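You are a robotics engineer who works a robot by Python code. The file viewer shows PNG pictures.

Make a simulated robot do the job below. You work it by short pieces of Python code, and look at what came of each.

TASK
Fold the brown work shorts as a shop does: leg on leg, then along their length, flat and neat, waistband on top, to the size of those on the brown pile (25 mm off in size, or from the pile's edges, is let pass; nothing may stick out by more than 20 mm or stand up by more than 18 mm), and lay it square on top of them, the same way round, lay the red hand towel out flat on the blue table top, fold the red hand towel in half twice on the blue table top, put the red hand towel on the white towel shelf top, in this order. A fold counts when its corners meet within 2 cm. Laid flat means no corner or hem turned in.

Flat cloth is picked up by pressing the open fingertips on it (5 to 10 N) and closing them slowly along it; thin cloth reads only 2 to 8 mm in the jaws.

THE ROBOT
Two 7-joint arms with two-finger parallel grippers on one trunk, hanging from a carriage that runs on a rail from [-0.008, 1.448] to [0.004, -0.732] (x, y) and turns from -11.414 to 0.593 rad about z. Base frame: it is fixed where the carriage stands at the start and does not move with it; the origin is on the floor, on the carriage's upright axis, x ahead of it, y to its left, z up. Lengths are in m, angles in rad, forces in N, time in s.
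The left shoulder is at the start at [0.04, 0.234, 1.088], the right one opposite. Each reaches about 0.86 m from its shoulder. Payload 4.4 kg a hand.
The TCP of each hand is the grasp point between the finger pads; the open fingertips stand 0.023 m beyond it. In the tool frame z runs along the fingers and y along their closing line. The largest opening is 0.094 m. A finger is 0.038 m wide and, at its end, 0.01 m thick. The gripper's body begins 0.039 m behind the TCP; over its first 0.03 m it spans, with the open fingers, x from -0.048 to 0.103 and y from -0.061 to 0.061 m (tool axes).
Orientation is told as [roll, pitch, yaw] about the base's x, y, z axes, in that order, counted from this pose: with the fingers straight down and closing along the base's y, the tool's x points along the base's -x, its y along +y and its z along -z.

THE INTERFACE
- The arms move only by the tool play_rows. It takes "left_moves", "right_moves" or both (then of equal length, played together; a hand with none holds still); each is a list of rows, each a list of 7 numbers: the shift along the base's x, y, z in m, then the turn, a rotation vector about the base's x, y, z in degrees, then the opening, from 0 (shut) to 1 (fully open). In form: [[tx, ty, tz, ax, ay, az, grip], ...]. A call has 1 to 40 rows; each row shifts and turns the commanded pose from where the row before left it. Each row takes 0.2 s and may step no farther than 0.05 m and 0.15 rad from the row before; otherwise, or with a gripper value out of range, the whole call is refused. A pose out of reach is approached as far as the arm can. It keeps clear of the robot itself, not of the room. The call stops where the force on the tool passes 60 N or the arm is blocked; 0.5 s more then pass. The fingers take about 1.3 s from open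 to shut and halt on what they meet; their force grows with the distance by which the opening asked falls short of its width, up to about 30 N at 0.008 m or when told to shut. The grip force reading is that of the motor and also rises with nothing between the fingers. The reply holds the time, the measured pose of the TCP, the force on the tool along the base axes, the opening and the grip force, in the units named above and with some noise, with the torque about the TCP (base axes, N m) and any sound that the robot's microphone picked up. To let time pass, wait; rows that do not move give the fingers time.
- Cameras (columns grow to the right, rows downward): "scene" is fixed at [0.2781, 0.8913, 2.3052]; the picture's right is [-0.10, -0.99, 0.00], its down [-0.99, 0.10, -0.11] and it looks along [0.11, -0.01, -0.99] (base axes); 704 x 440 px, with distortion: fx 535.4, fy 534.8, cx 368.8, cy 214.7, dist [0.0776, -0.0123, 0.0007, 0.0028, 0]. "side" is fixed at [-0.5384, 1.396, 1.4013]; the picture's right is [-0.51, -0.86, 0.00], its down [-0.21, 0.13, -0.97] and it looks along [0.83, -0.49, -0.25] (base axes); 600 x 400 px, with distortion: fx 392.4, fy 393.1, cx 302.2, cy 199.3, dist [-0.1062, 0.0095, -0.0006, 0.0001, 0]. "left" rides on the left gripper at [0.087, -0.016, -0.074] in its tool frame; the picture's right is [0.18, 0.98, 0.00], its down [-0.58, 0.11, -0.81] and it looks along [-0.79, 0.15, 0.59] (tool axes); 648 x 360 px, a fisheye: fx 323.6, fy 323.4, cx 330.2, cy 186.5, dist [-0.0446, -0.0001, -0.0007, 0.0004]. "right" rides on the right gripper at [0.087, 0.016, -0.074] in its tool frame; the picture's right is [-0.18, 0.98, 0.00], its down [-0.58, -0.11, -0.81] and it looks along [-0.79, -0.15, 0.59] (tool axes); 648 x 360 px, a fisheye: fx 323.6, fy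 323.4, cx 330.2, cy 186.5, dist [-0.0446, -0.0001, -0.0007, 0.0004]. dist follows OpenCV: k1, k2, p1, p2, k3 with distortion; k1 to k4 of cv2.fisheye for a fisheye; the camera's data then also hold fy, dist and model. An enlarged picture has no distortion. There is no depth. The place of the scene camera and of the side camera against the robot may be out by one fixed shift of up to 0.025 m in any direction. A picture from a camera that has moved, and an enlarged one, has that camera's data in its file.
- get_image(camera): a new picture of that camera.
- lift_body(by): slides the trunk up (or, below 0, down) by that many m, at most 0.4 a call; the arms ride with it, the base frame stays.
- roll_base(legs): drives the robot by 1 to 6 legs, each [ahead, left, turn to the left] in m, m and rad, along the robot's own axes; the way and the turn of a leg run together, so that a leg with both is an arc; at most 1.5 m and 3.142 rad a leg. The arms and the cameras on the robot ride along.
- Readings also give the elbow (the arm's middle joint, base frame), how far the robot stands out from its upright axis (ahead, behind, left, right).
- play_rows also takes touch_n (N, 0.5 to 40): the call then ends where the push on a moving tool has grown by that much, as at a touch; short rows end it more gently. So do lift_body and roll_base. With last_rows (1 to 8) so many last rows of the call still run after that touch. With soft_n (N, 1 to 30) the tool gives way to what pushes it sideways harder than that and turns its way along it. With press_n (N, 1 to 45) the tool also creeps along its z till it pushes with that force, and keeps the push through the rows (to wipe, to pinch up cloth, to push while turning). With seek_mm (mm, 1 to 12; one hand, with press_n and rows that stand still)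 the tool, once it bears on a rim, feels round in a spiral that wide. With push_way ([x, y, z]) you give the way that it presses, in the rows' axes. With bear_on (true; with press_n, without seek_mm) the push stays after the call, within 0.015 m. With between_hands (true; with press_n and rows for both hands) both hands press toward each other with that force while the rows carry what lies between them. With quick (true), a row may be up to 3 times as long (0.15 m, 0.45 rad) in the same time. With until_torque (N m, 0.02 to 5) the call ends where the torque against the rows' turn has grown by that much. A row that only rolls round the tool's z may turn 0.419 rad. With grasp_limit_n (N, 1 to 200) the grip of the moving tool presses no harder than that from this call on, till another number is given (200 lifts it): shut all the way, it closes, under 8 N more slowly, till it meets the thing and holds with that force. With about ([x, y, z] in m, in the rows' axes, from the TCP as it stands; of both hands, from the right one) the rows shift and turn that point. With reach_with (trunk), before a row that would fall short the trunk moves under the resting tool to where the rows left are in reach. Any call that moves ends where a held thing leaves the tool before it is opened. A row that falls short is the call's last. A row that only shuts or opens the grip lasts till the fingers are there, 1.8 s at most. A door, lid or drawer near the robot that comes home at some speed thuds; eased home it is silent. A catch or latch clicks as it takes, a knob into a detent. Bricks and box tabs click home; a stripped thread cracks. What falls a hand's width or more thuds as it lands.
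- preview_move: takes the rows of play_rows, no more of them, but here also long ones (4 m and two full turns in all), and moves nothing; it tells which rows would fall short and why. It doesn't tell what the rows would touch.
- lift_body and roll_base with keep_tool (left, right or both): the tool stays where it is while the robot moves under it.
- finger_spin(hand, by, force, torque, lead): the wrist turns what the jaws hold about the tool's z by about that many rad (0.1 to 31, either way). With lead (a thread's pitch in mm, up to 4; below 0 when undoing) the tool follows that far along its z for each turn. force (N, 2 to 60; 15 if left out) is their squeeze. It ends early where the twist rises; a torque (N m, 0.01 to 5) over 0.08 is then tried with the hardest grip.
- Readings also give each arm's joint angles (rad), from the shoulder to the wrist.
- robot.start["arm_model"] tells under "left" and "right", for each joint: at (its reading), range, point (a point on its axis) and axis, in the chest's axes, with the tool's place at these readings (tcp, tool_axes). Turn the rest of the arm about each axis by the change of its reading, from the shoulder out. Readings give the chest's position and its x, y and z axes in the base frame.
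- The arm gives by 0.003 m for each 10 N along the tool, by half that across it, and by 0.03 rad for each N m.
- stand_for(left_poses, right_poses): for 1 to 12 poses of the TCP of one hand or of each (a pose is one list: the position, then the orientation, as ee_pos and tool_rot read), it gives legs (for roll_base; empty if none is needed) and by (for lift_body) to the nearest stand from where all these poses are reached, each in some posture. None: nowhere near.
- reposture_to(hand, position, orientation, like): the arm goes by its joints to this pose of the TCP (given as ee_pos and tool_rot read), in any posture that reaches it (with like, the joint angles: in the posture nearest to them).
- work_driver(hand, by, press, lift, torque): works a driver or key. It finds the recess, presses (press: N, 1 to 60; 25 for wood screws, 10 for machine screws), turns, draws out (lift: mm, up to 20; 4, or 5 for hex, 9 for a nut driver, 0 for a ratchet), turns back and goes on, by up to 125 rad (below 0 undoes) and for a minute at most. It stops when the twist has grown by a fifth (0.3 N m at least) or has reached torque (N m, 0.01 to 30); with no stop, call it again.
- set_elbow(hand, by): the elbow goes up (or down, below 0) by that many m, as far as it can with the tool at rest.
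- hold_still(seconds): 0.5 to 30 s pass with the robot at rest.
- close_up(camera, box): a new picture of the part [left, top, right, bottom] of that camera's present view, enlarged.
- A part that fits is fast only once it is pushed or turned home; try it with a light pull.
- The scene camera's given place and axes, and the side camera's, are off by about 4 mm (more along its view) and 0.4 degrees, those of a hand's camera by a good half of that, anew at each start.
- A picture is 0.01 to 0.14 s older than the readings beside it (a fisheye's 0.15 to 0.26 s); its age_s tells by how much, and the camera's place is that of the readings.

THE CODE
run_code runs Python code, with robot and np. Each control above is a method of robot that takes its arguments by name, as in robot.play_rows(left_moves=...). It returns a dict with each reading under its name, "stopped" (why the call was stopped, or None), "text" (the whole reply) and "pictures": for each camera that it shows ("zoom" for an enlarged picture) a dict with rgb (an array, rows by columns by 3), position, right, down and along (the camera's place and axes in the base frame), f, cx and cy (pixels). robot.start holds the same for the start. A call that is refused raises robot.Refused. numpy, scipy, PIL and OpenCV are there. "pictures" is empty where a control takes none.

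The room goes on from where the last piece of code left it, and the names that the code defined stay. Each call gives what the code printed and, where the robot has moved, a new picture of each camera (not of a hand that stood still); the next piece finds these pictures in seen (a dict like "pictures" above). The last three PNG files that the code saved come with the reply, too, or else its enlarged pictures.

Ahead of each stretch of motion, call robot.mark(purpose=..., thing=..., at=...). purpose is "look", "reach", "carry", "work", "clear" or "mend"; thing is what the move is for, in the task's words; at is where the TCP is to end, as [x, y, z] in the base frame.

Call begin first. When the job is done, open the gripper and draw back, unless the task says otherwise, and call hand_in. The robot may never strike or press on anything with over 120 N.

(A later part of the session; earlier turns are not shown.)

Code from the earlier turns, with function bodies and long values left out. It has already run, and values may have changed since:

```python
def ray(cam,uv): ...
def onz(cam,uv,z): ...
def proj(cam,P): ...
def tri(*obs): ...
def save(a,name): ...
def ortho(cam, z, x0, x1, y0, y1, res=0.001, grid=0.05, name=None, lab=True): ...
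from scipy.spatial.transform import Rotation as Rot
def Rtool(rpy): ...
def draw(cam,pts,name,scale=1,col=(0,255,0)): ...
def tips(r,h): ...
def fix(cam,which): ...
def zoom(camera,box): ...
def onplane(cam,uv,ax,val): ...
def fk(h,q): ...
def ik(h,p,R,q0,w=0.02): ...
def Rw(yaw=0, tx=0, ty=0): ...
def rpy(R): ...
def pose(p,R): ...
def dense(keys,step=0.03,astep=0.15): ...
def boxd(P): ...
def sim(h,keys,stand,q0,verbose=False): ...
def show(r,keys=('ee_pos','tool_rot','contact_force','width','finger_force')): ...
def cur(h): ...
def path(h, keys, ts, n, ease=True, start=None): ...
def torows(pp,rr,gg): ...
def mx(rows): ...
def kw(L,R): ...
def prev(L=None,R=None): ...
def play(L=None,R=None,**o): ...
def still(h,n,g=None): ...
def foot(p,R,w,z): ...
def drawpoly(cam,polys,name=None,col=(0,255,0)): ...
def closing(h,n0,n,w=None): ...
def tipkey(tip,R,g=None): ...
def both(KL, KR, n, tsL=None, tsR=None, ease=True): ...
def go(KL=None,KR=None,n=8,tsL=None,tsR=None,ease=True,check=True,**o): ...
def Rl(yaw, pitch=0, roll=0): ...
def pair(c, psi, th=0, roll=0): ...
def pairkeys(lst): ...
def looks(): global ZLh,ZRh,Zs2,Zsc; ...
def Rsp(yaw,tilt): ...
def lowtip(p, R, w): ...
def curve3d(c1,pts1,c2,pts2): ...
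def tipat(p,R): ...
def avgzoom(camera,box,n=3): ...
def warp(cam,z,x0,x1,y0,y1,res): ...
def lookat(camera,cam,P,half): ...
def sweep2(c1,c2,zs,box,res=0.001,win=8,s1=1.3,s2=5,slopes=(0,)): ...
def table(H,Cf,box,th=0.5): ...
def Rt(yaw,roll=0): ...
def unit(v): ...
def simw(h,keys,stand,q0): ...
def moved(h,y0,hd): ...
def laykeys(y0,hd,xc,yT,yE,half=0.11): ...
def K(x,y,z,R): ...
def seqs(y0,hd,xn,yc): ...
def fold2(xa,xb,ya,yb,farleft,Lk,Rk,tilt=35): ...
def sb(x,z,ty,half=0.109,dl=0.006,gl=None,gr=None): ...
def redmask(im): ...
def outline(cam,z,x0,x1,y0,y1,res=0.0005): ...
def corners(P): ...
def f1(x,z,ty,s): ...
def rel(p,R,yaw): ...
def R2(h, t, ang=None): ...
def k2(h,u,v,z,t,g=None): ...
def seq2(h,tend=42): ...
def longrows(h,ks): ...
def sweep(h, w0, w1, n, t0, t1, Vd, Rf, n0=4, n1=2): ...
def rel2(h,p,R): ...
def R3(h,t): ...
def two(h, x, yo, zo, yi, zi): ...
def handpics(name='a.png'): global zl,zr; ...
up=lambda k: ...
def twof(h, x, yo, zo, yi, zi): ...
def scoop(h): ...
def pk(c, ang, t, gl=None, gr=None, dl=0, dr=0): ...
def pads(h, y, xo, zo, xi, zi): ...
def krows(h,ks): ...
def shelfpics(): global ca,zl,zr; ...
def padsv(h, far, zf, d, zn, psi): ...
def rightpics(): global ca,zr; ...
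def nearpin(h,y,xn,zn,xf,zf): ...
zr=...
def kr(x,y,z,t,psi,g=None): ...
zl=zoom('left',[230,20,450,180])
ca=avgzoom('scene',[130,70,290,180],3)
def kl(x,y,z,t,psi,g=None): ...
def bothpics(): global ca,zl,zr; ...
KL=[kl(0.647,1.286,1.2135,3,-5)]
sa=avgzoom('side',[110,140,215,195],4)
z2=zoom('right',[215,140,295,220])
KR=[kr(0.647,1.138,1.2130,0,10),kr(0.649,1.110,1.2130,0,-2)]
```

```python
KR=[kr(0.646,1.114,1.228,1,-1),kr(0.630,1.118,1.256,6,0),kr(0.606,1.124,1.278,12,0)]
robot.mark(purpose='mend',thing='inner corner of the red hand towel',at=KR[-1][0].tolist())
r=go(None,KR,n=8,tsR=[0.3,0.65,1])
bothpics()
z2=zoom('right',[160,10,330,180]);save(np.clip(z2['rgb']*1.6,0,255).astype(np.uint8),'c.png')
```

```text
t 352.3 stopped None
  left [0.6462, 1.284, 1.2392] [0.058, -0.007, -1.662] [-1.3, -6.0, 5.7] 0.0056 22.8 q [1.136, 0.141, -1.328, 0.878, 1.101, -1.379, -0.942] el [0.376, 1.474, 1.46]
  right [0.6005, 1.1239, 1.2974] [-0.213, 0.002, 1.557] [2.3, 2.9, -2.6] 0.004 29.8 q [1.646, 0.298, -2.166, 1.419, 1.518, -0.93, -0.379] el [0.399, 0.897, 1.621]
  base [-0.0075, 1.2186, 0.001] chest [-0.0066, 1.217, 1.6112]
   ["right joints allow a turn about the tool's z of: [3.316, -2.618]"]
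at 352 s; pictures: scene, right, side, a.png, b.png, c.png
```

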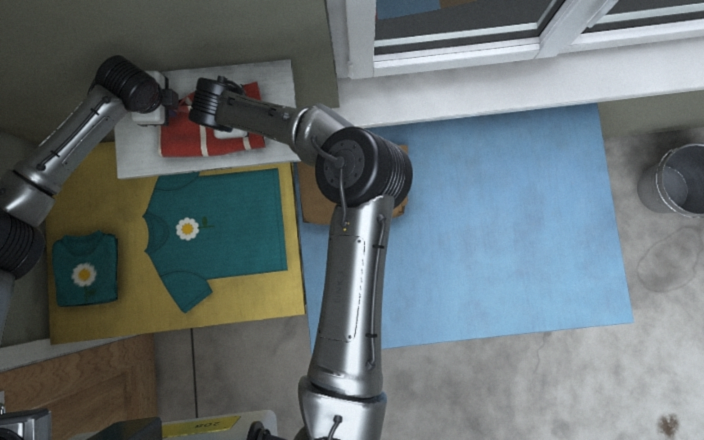

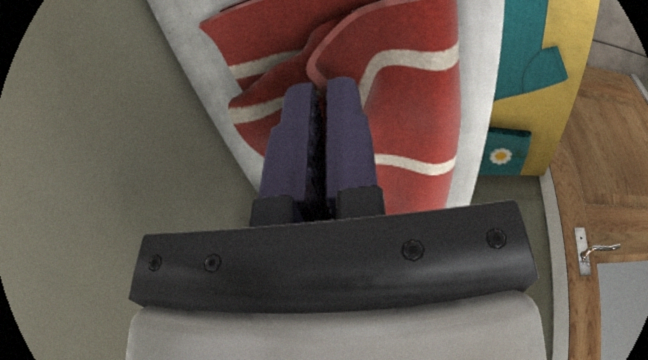

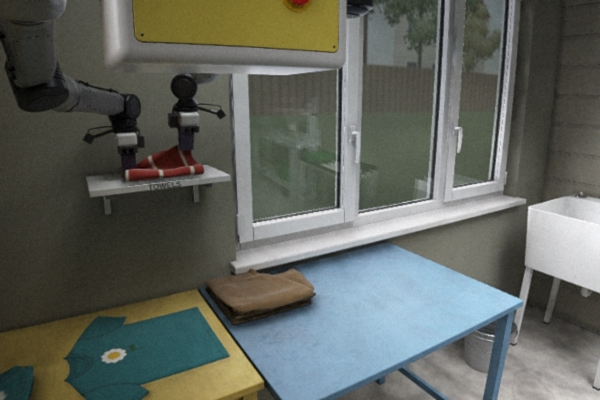

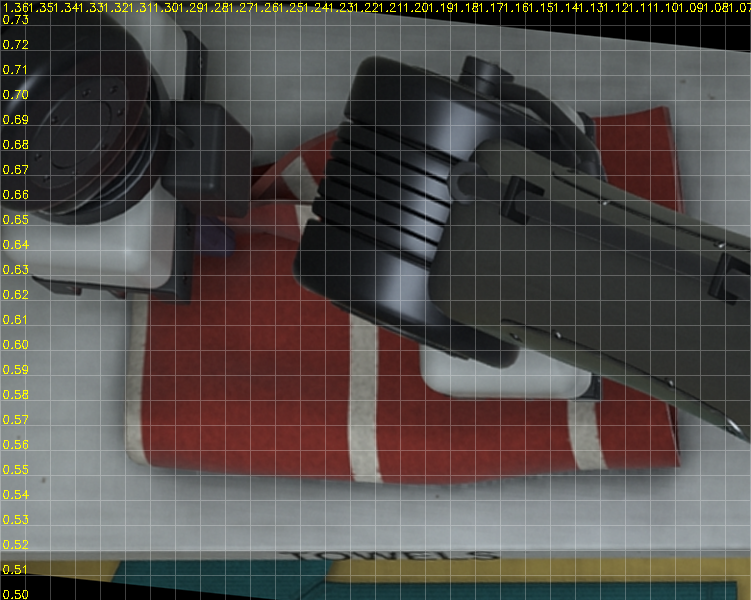

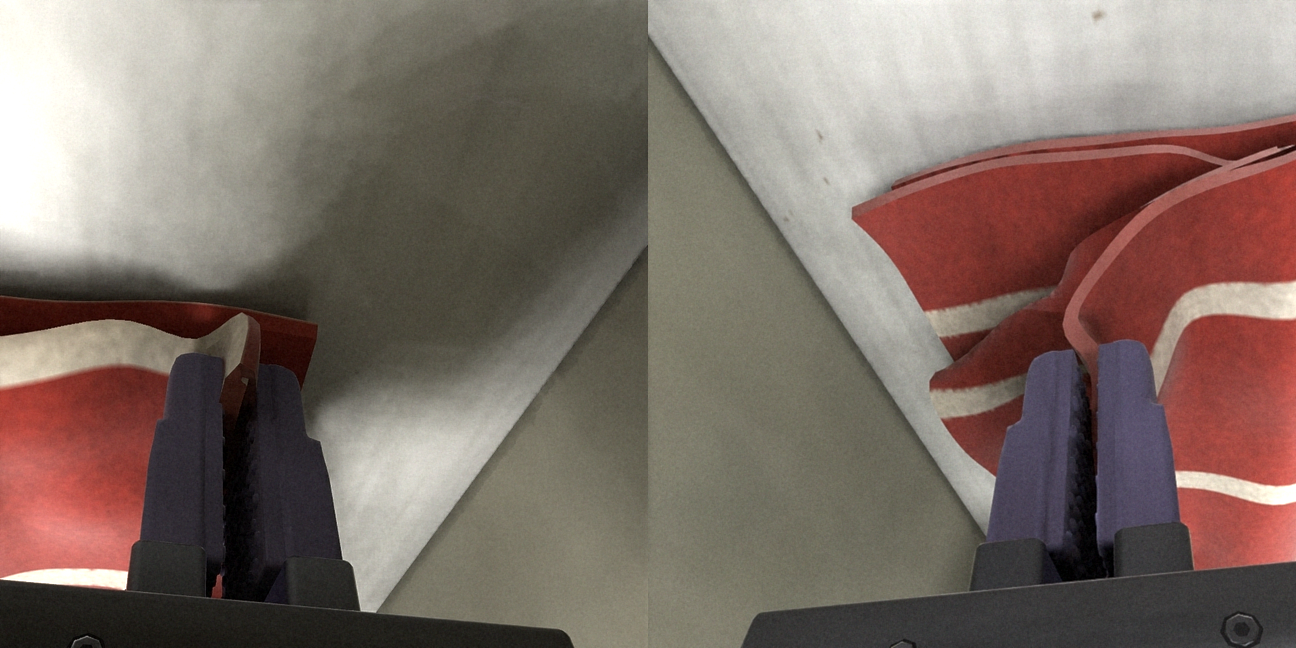

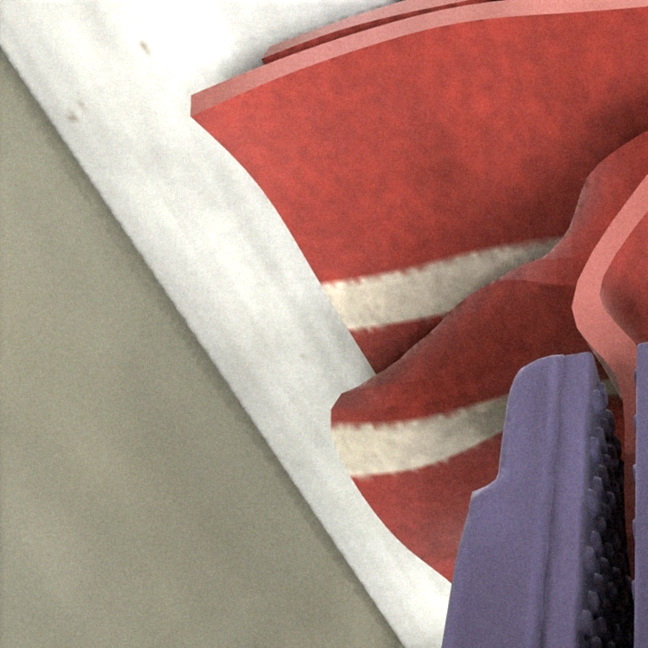

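```python
KL=[kl(0.642,1.284,1.245,5,-4),kl(0.617,1.285,1.283,10,-2),kl(0.586,1.286,1.304,15,0)]
KR=[kr(0.602,1.122,1.280,13,0),kr(0.596,1.119,1.284,15,0)]
robot.mark(purpose='mend',thing='inner corner of the red hand towel',at=KL[-1][0].tolist())
r=go(KL,KR,n=11,tsL=[0.3,0.66,1],tsR=[0.5,1])
bothpics()
z2=zoom('right',[160,10,330,180]);c2=avgzoom('scene',[190,65,280,125],4)
save(np.hstack([np.clip(z2['rgb']*1.6,0,255).astype(np.uint8),np.pad(np.clip(c2['rgb']*1.4,0,255).astype(np.uint8),((0,648-c2['rgb'].shape[0]),(0,0),(0,0)))]),'c.png')
```

```text
t 355.0 stopped None
  left [0.5797, 1.2886, 1.3228] [0.253, 0.009, -1.566] [-0.5, -3.7, -1.1] 0.0054 22.6 q [1.159, 0.384, -1.337, 1.536, 0.958, -1.517, -0.469] el [0.364, 1.563, 1.474]
  right [0.5899, 1.1169, 1.3068] [-0.26, 0.002, 1.571] [-0.9, -1.6, 0.2] 0.004 29.8 q [1.656, 0.353, -2.14, 1.517, 1.407, -0.942, -0.304] el [0.394, 0.878, 1.625]
  base [-0.0075, 1.2186, 0.001] chest [-0.0067, 1.2168, 1.6108]
   ["left joints allow a turn about the tool's z of: [2.618, -4.363]", "right joints allow a turn about the tool's z of: [3.316, -2.618]"]
at 355 s; pictures: scene, right, left, side, a.png, b.png, c.png
```

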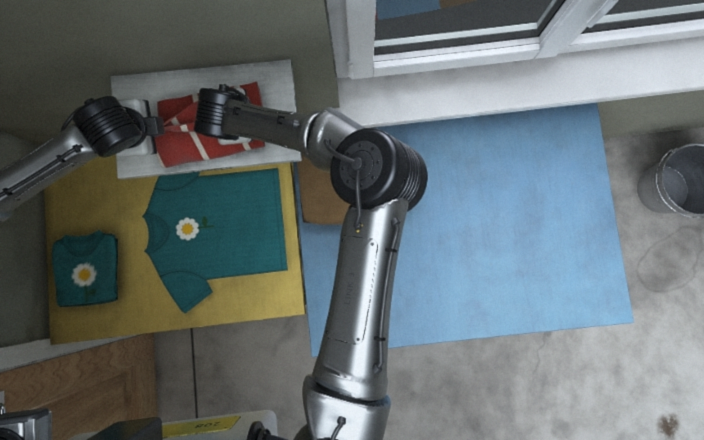

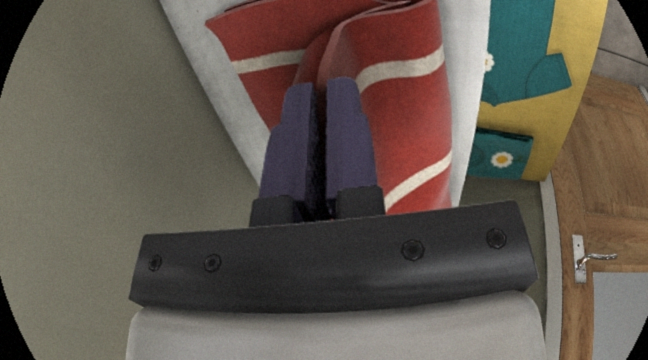

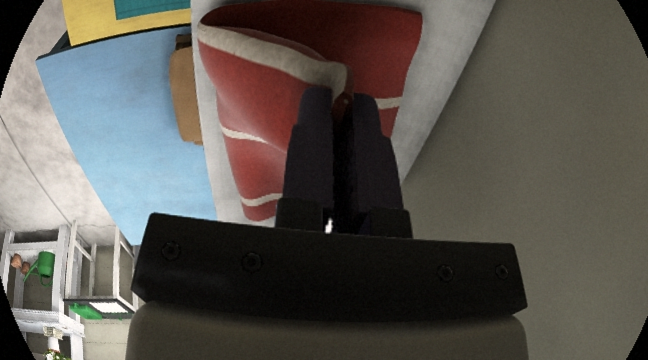

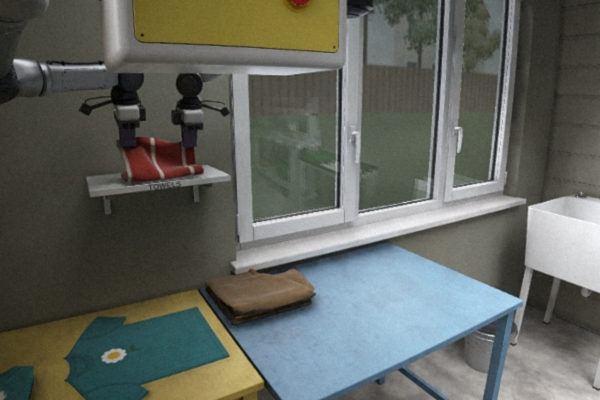

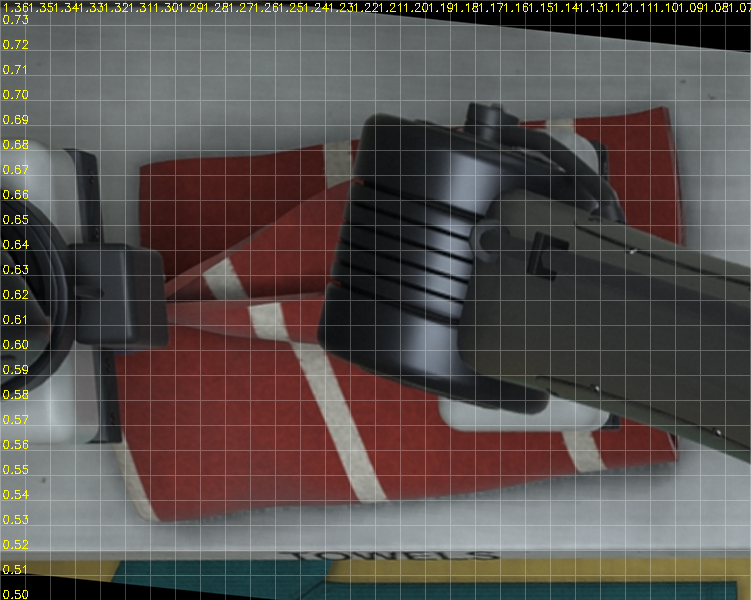

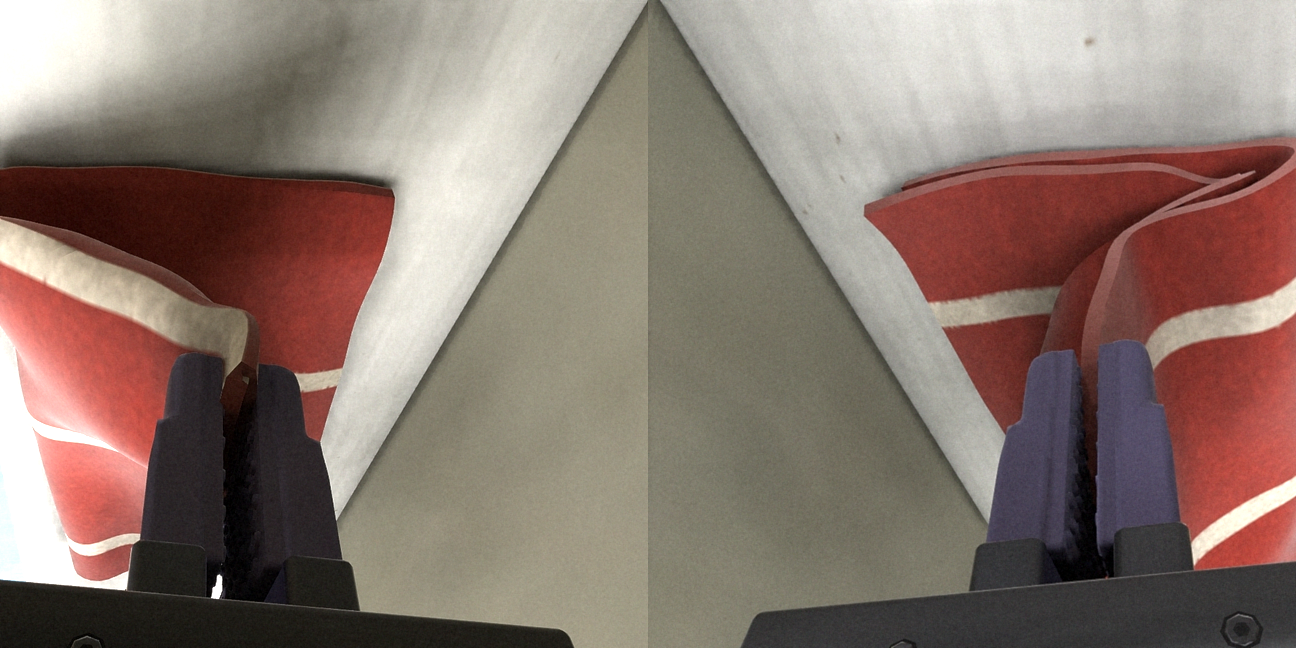

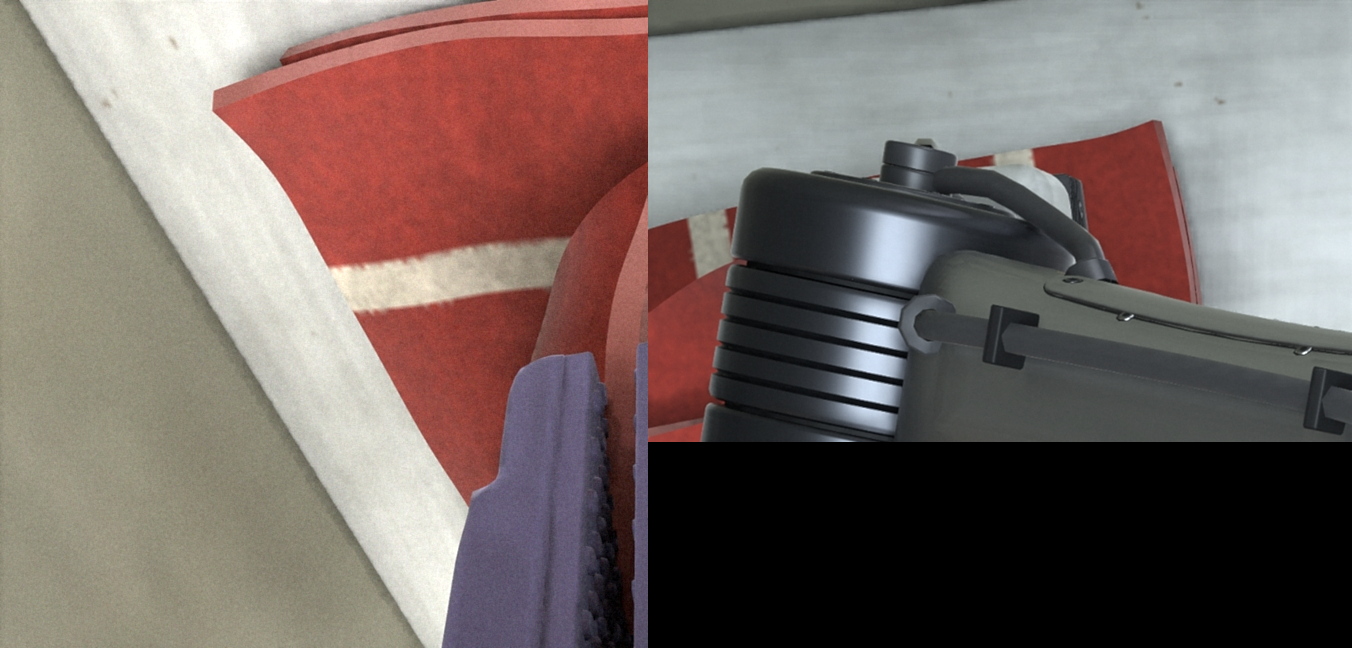

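```python
print('lower left corner',onz(zl,(394,191),1.204),'L2',onz(zr,(865-648,210),1.210),'L1',onz(zr,(903-648,186),1.202))
KL=[kl(0.614,1.282,1.300,14,-2),kl(0.638,1.280,1.270,9,-3),kl(0.646,1.279,1.243,5,-3),kl(0.647,1.279,1.221,3,-3)]
def krr(x,y,z,t,psi,roll,g=None):
    R=Rot.from_euler('x',roll,degrees=True).as_matrix()@R2('right',-t,90+psi);return tipkey([x,y,z],R,g)
def klr(x,y,z,t,psi,roll,g=None):
    R=Rot.from_euler('x',roll,degrees=True).as_matrix()@R2('left',-t,90+psi);return tipkey([x,y,z],R,g)
KR=[krr(0.620,1.113,1.283,14,0,4),krr(0.638,1.111,1.262,10,0,9),krr(0.645,1.110,1.247,7,0,13),krr(0.647,1.110,1.238,6,0,16)]
robot.mark(purpose='mend',thing='upper half of the red hand towel',at=KL[-1][0].tolist())
r=go(KL,KR,n=13,tsL=[0.26,0.56,0.8,1])
bothpics()
sa=avgzoom('side',[110,140,215,195],4);save(np.clip(sa['rgb']*1.3,0,255),'c.png')
```

```text
lower left corner [0.6762 1.3042 1.204 ] L2 [0.6981 1.0947 1.21  ] L1 [0.6848 1.0915 1.202 ]
t 358.2 stopped None
  left [0.6462, 1.2791, 1.2457] [0.061, 0.0, -1.621] [-2.0, -1.5, 4.5] 0.0054 22.8 q [1.141, 0.134, -1.318, 0.888, 1.086, -1.398, -0.888] el [0.377, 1.472, 1.462]
  right [0.6452, 1.1043, 1.2602] [-0.112, -0.278, 1.574] [0.2, -1.9, 1.2] 0.004 29.9 q [1.426, 0.36, -1.929, 1.101, 1.792, -0.88, -0.888] el [0.389, 0.879, 1.547]
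  base [-0.0075, 1.2186, 0.001] chest [-0.0066, 1.217, 1.6105]
   ["left joints allow a turn about the tool's z of: [2.094, -4.538]", "right joints allow a turn about the tool's z of: [4.189, -2.094]"]
at 358 s; pictures: scene, right, left, side, a.png, b.png, c.png
```

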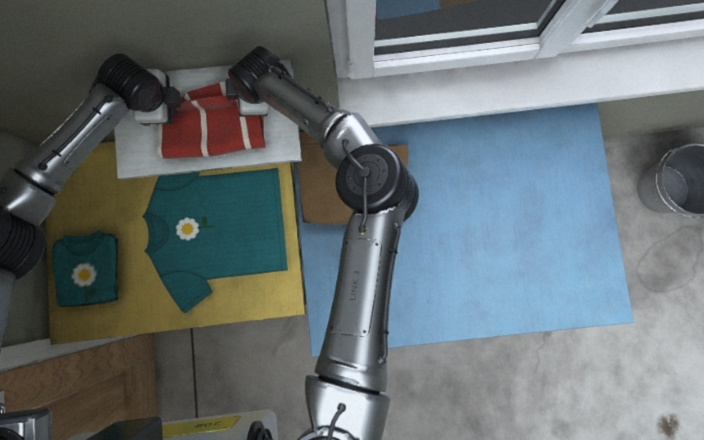

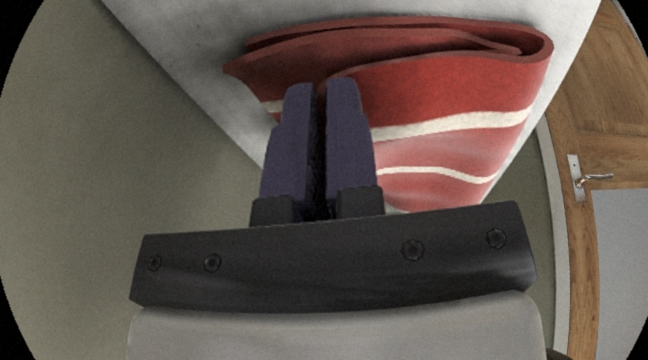

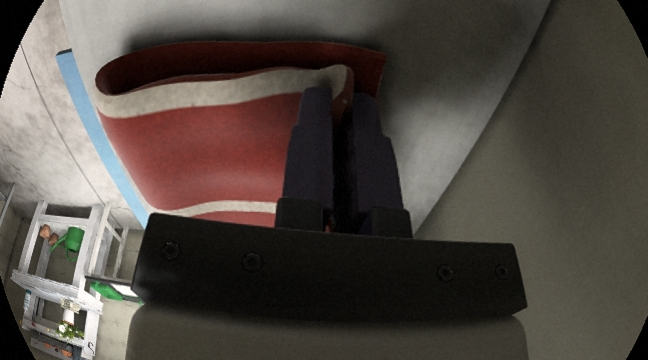

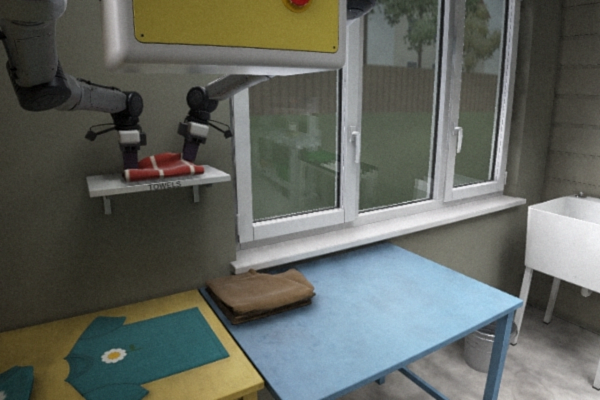

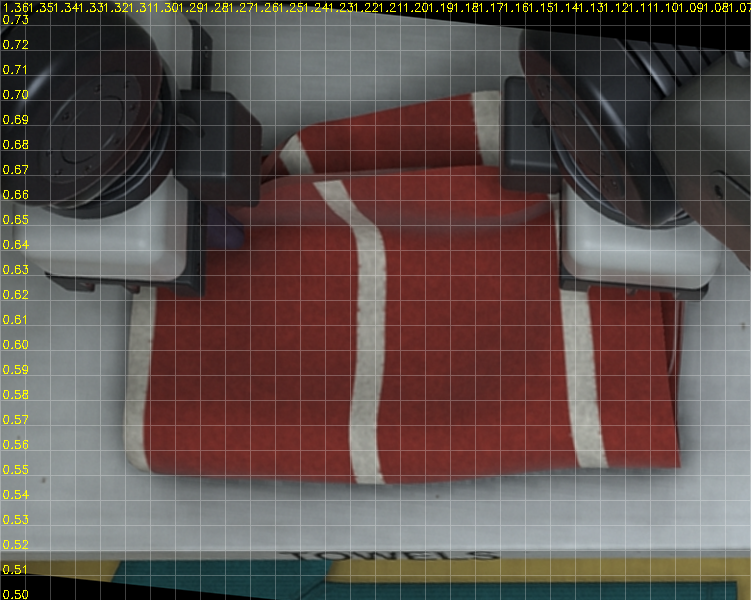

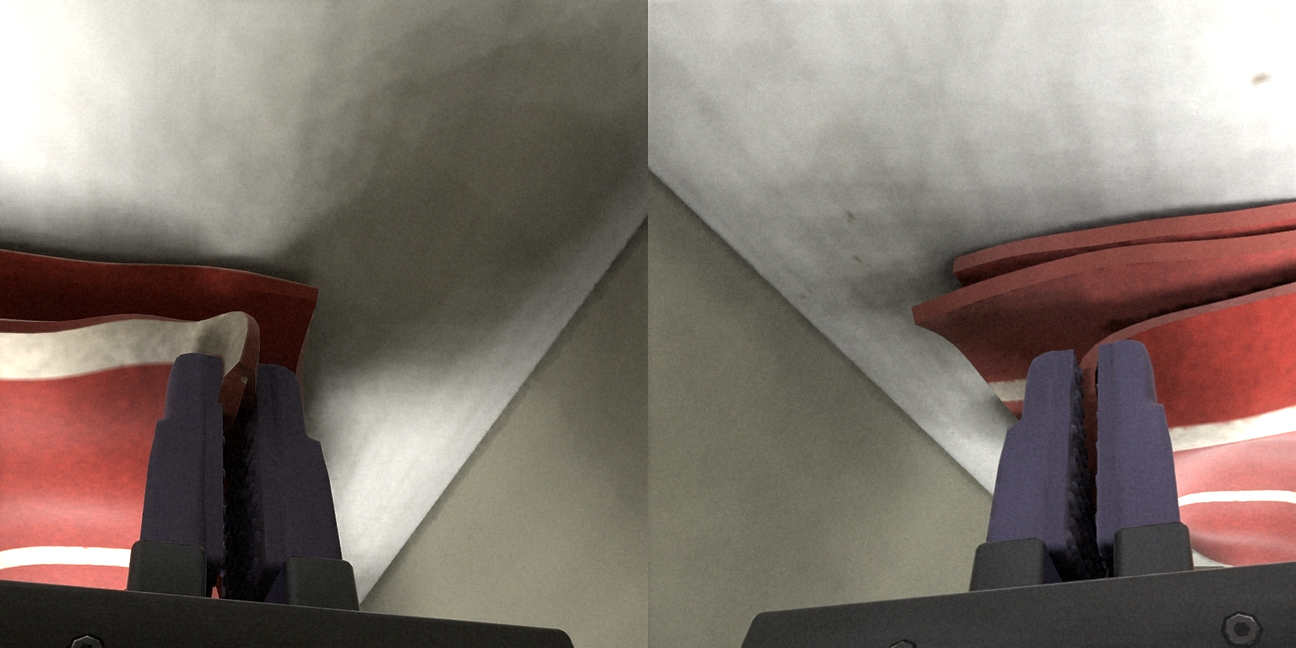

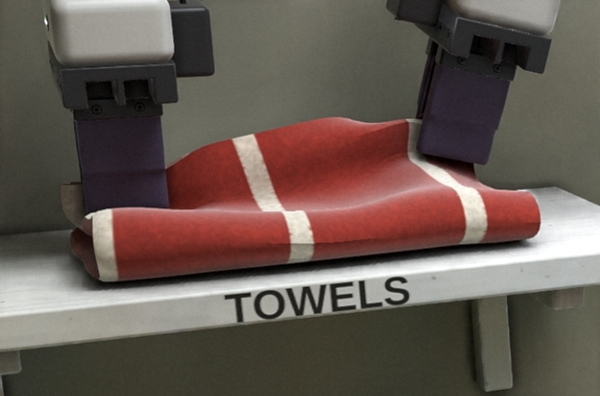

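```python
KL=[kl(0.647,1.279,1.2205,3,-3,0.0056),kl(0.658,1.279,1.2205,4,-3,0.036),kl(0.660,1.279,1.224,4,-3,0.046),kl(0.660,1.276,1.258,5,-2,0.048),kl(0.661,1.245,1.280,5,0,0.052),kl(0.662,1.222,1.276,5,0,0.054)]
robot.mark(purpose='mend',thing='inner corner of the red hand towel',at=KL[-1][0].tolist())
r=go(KL,None,n=16,tsL=[0.0625,0.3125,0.4375,0.625,0.82,1],ease=False)
bothpics()
sa=avgzoom('side',[110,140,215,195],4);save(np.clip(sa['rgb']*1.3,0,255),'c.png')
```

```text
t 362.0 stopped None
  left [0.6596, 1.2223, 1.2973] [0.08, -0.004, -1.574] [0.1, -2.4, 1.1] 0.0535 0.1 q [1.234, 0.0, -1.319, 0.773, 1.107, -1.436, -0.824] el [0.389, 1.421, 1.495]
  right [0.6448, 1.104, 1.2601] [-0.112, -0.276, 1.573] [-0.9, -2.2, 1.3] 0.004 30.0 q [1.424, 0.358, -1.929, 1.101, 1.792, -0.88, -0.888] el [0.389, 0.879, 1.548]
  base [-0.0075, 1.2186, 0.001] chest [-0.0068, 1.2169, 1.6111]
   ["left joints allow a turn about the tool's z of: [2.094, -2.618]"]
at 362 s; pictures: scene, left, side, a.png, b.png, c.png
```

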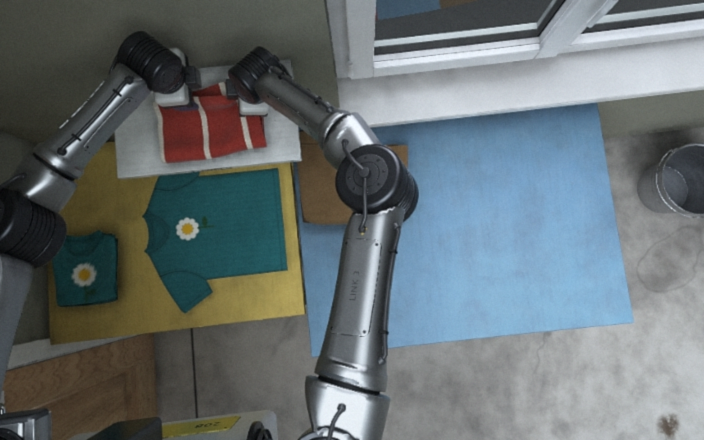

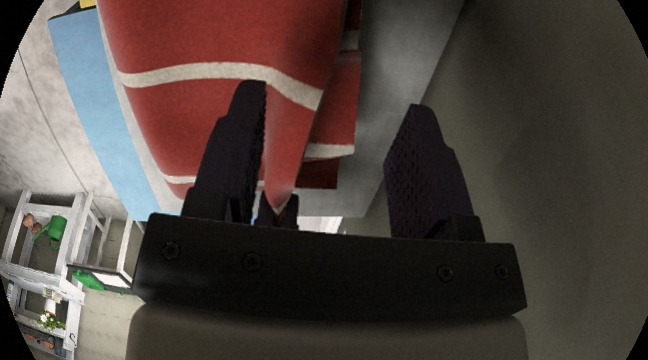

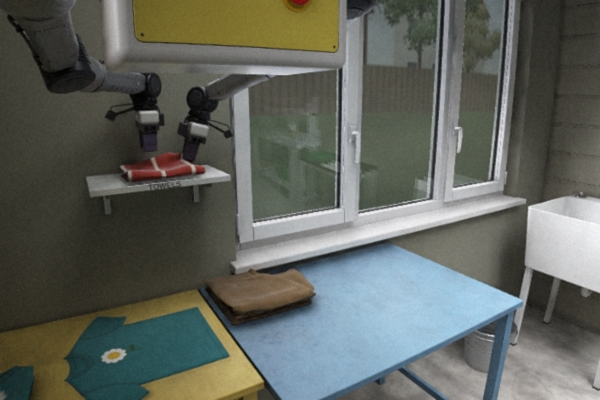

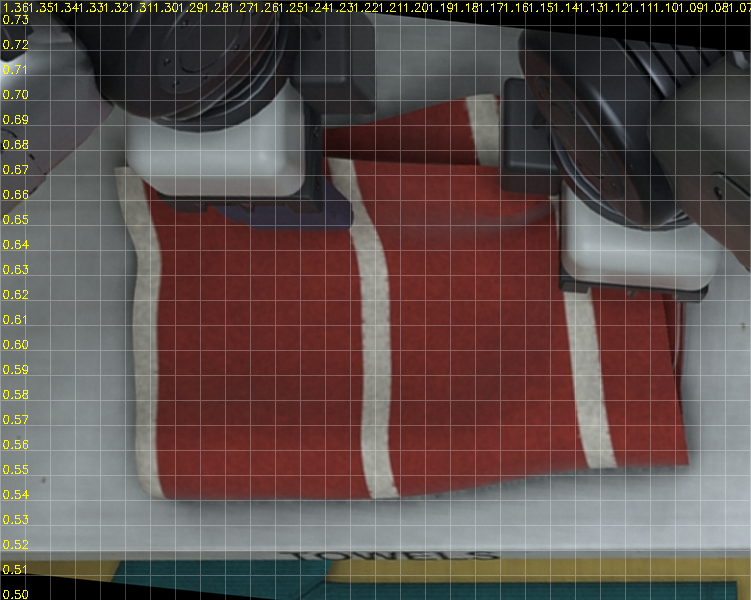

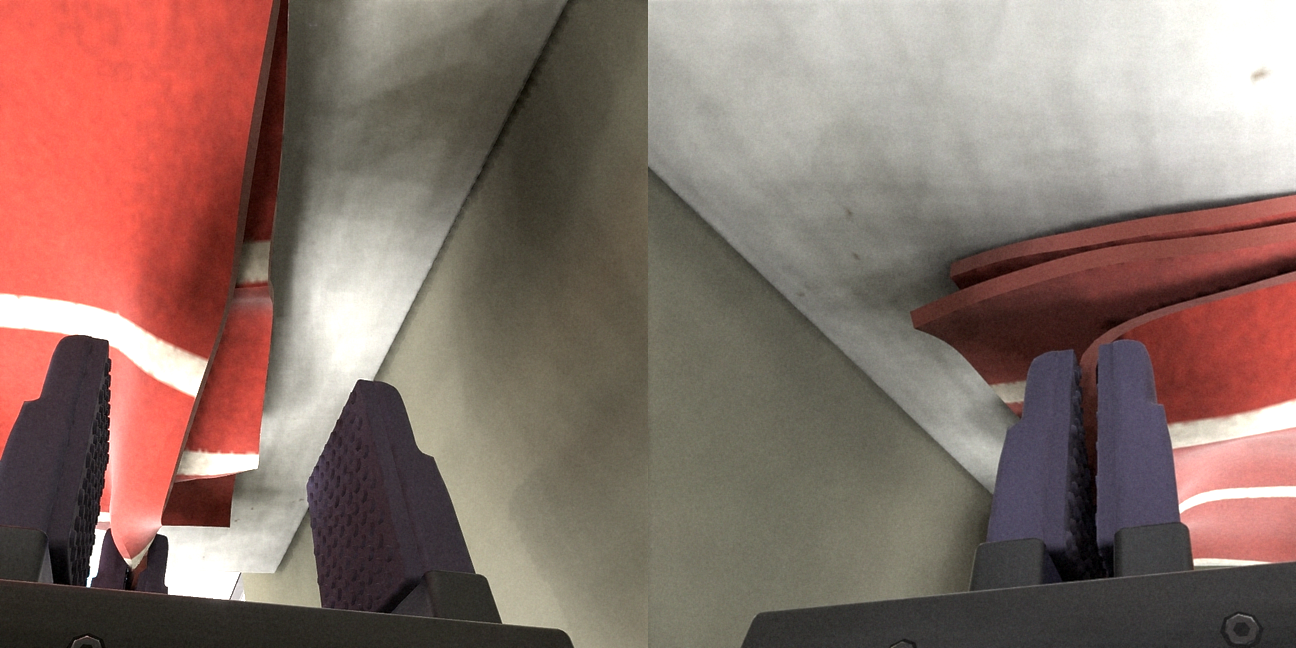

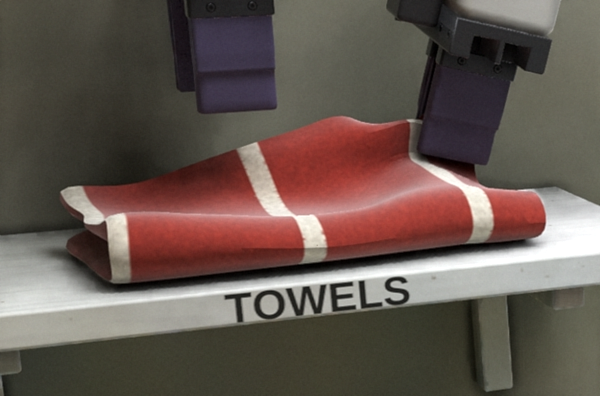

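```python
def sp(x,y): return tuple(proj(ca,np.array([[x,y,1.208]]))[0])
print('L4 edge at stripe',tri((zl,(203,378)),(ca,sp(0.6765,1.223))),tri((zl,(203,378)),(sa,(247,146))))
print('L3 edge at right stripe',tri((zl,(258,460)),(ca,sp(0.702,1.167))))
print('L2 corner',tri((zl,(230,526)),(zr,(914-648,320))))
print('L2 edge at stripe',onz(zl,(270,260),1.206).round(4),onz(zl,(285,100),1.205).round(4))
# L3's front edge between: intersect left-camera rays with the scene camera's plane through that edge
a=np.array([0.689,1.229,1.208]);b=np.array([0.702,1.174,1.208]);o=np.array(ca['position']);n=np.cross(a-o,b-o)
for uv in[(272,300),(269,350),(264,400),(260,440)]:
    d=ray(zl,uv)[0];p=np.array(zl['position']);print(uv,(p+d*((o-p)@n)/(d@n)).round(3))
print('upper left corner',tri((ca,sp(0.673,1.313)),(sa,(62,192))),'lower left',onz(sa,(68,246),1.203))
```

```text
L4 edge at stripe (array([0.6612, 1.2108, 1.2495]), [0.0, 0.0]) (array([0.6619, 1.2089, 1.2448]), [0.0014, 0.0014])
L3 edge at right stripe (array([0.692 , 1.1608, 1.2335]), [0.0, 0.0])
L2 corner (array([0.6944, 1.0936, 1.2169]), [0.0016, 0.0016])
L2 edge at stripe [0.6834 1.2253 1.206 ] [0.6767 1.2664 1.205 ]
(272, 300) [0.681 1.224 1.227]
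(269, 350) [0.685 1.208 1.229]
(264, 400) [0.687 1.191 1.233]
(260, 440) [0.689 1.175 1.237]
upper left corner (array([0.6656, 1.3039, 1.227 ]), [0.0019, 0.0019]) lower left [0.6355 1.3049 1.203 ]
at 362 s; pictures: none, as the robot has not moved
```

```python
KL=[klr(0.669,1.202,1.250,2,0,-8,0.050),klr(0.670,1.199,1.2195,0,0,-10,0.049)]
robot.mark(purpose='mend',thing='inner corner of the red hand towel',at=KL[-1][0].tolist())
r=go(KL,None,n=8,tsL=[0.5,1])
zl=zoom('left',[230,0,450,200]);zr=zoom('right',[150,10,370,210]);save(np.hstack([np.clip(zl['rgb']*1.5,0,255).astype(np.uint8),np.clip(zr['rgb']*1.5,0,255).astype(np.uint8)]),'a.png')
```

```text
NOT MOVED: left hand would fall short: row 8 (row 8: the arm is stretched; short by 0.004 m and 0.0 rad; the last pose is in reach with the trunk moved by -0.05 m; with reach_with the robot looks for a place from which the rows are in reach)
Traceback (most recent call last):
  File "code153", line 4, in <module>
    r=go(KL,None,n=8,tsL=[0.5,1])
  File "code24", line 13, in go
    if 'every row' not in t: print('NOT MOVED:',t);raise SystemExit
                                                   ^^^^^^^^^^^^^^^^
SystemExit
at 362 s; pictures: scene, side
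```

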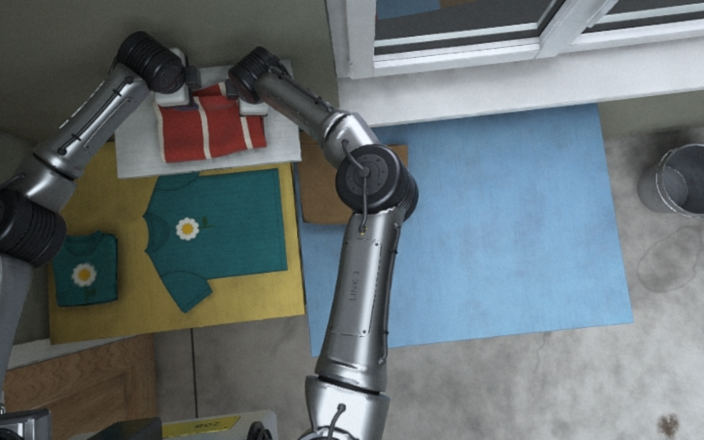

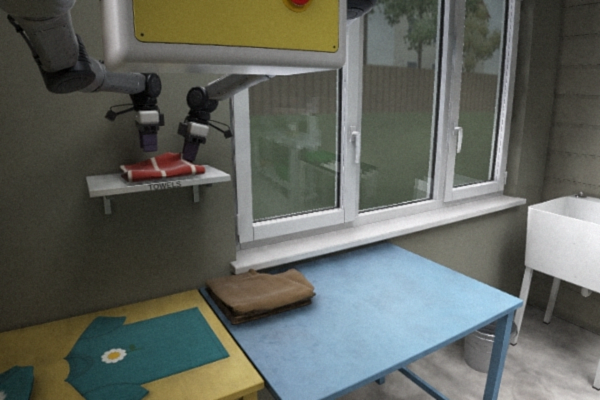

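```python
r=show(robot.lift_body(by=-0.09,keep_tool='both'))
if not r['stopped']:
    r=go(KL,None,n=8,tsL=[0.5,1])
    zl=zoom('left',[230,0,450,200]);zr=zoom('right',[150,10,370,210]);save(np.hstack([np.clip(zl['rgb']*1.5,0,255).astype(np.uint8),np.clip(zr['rgb']*1.5,0,255).astype(np.uint8)]),'a.png')
```

```text
t 364.1 stopped None
  left [0.6596, 1.2218, 1.298] [0.082, -0.003, -1.574] [-0.5, -4.0, -0.3] 0.0535 0.2 q [1.347, 0.045, -1.288, 0.902, 1.171, -1.581, -0.764] el [0.401, 1.438, 1.447]
  right [0.6453, 1.1036, 1.261] [-0.107, -0.278, 1.571] [-0.5, -2.0, 0.9] 0.004 29.7 q [1.573, 0.415, -1.904, 1.229, 1.826, -0.991, -0.82] el [0.388, 0.859, 1.512]
  base [-0.0075, 1.2186, 0.001] chest [-0.0067, 1.2169, 1.5215]
t 366.0 stopped None
  left [0.6692, 1.2026, 1.2421] [0.002, -0.169, -1.564] [-1.0, -1.9, 3.4] 0.0499 0.0 q [1.274, -0.051, -1.21, 0.648, 1.23, -1.445, -0.927] el [0.392, 1.404, 1.423]
  right [0.6448, 1.1041, 1.2597] [-0.105, -0.276, 1.571] [-1.1, -1.0, -0.1] 0.004 30.3 q [1.571, 0.414, -1.904, 1.229, 1.826, -0.99, -0.82] el [0.388, 0.859, 1.511]
  base [-0.0075, 1.2186, 0.001] chest [-0.0068, 1.2169, 1.5215]
   ["left joints allow a turn about the tool's z of: [2.094, -4.014]"]
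at 366 s; pictures: scene, left, side, a.png
```

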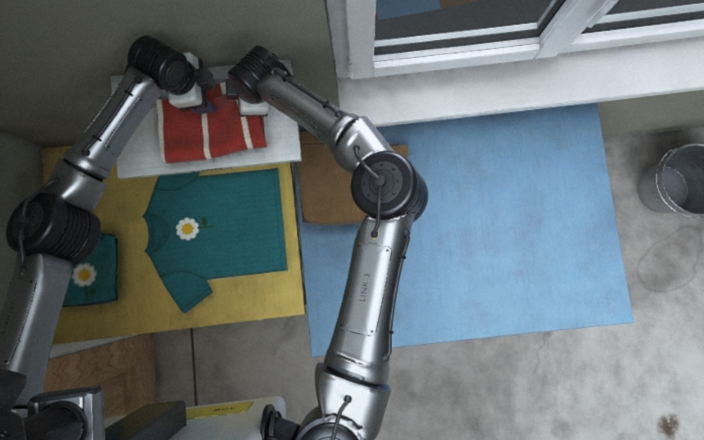

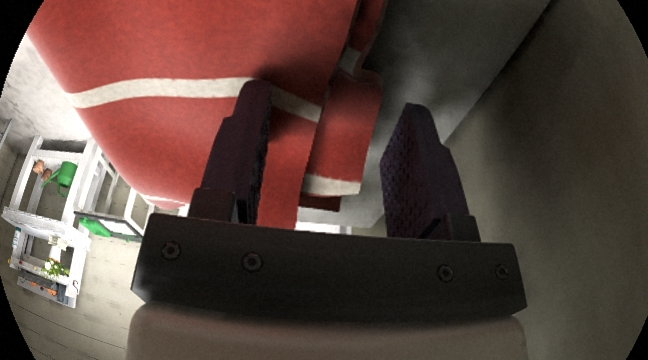

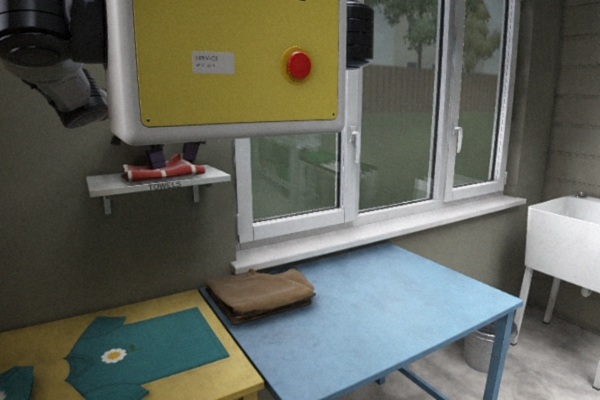

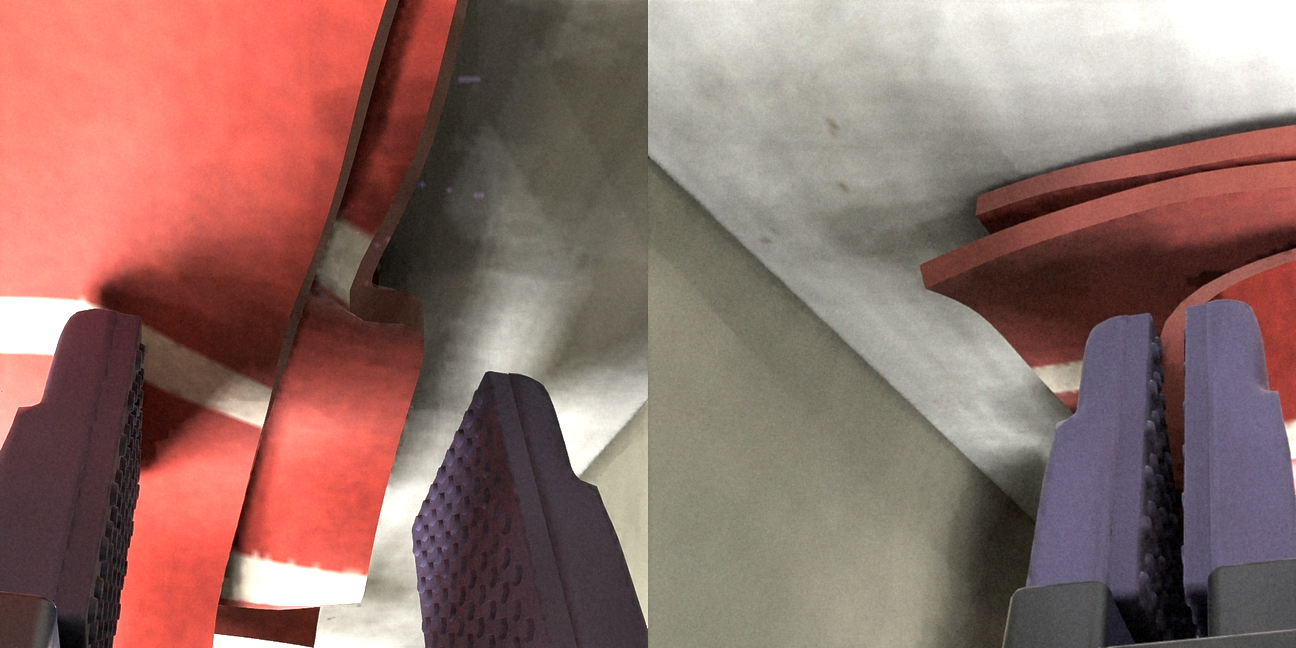

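```python
print(zl['position'])
print('stripe',onplane(zl,(365,585),1,1.161).round(4),'kink',[onplane(zl,(418,305),1,y).round(4) for y in(1.215,1.225,1.235)])
c2=avgzoom('scene',[175,65,255,125],4);save(np.clip(c2['rgb']*1.5,0,255),'a.png')
sa=avgzoom('side',[115,140,215,195],4);save(np.clip(sa['rgb']*1.3,0,255),'b.png')
```

```text
[0.6523 1.3002 1.3022]
stripe [0.6922 1.161  1.2295] kink [array([0.6859, 1.215 , 1.2074]), array([0.682 , 1.225 , 1.2185]), array([0.678 , 1.235 , 1.2297])]
at 366 s; pictures: a.png, b.png
```

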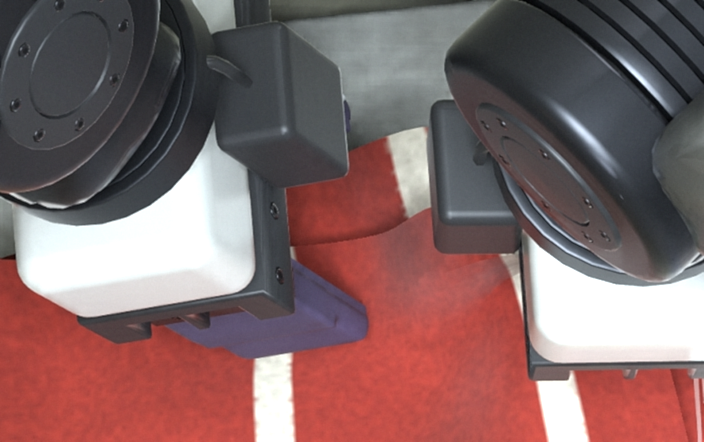

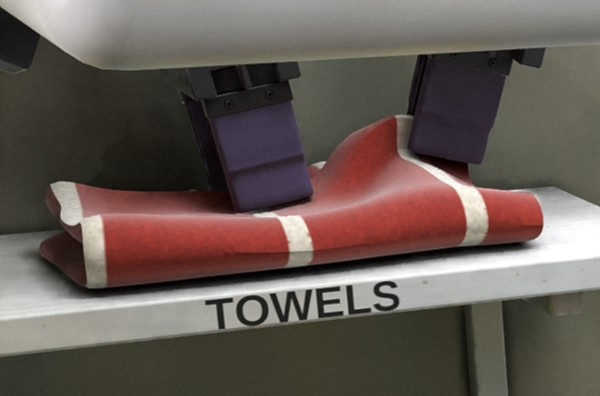

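```python
def kk(w,z): return klr(0.6445+w/2,1.199,z,0,0,-10,w)
ks=[kk(0.0495,1.2165)]+[kk(0.0495-0.00415*i,1.2165) for i in range(1,11)]
L=krows('left',ks)+[[0,0,0,0,0,0,0.0]]*2
robot.mark(purpose='mend',thing='inner corner of the red hand towel',at=ks[-1][0].tolist())
r=play(L,None,grasp_limit_n=25)
zl=zoom('left',[230,0,450,200]);zr=zoom('right',[150,10,370,210]);save(np.hstack([np.clip(zl['rgb']*1.5,0,255).astype(np.uint8),np.clip(zr['rgb']*1.5,0,255).astype(np.uint8)]),'a.png')
c2=avgzoom('scene',[175,65,255,125],4);save(np.clip(c2['rgb']*1.5,0,255),'b.png')
```

```text
t 369.3 stopped None
  left [0.6494, 1.2034, 1.241] [0.004, -0.185, -1.574] [0.6, -3.8, 3.7] 0.0103 22.4 q [1.232, 0.03, -1.206, 0.843, 1.22, -1.468, -0.836] el [0.391, 1.434, 1.407]
  right [0.645, 1.1039, 1.2598] [-0.105, -0.276, 1.571] [-1.5, -0.6, -0.6] 0.004 29.8 q [1.571, 0.414, -1.904, 1.229, 1.824, -0.99, -0.82] el [0.388, 0.859, 1.511]
  base [-0.0075, 1.2186, 0.001] chest [-0.0066, 1.2168, 1.5215]
   ["left joints allow a turn about the tool's z of: [2.094, -4.014]"]
at 369 s; pictures: scene, left, side, a.png, b.png
```

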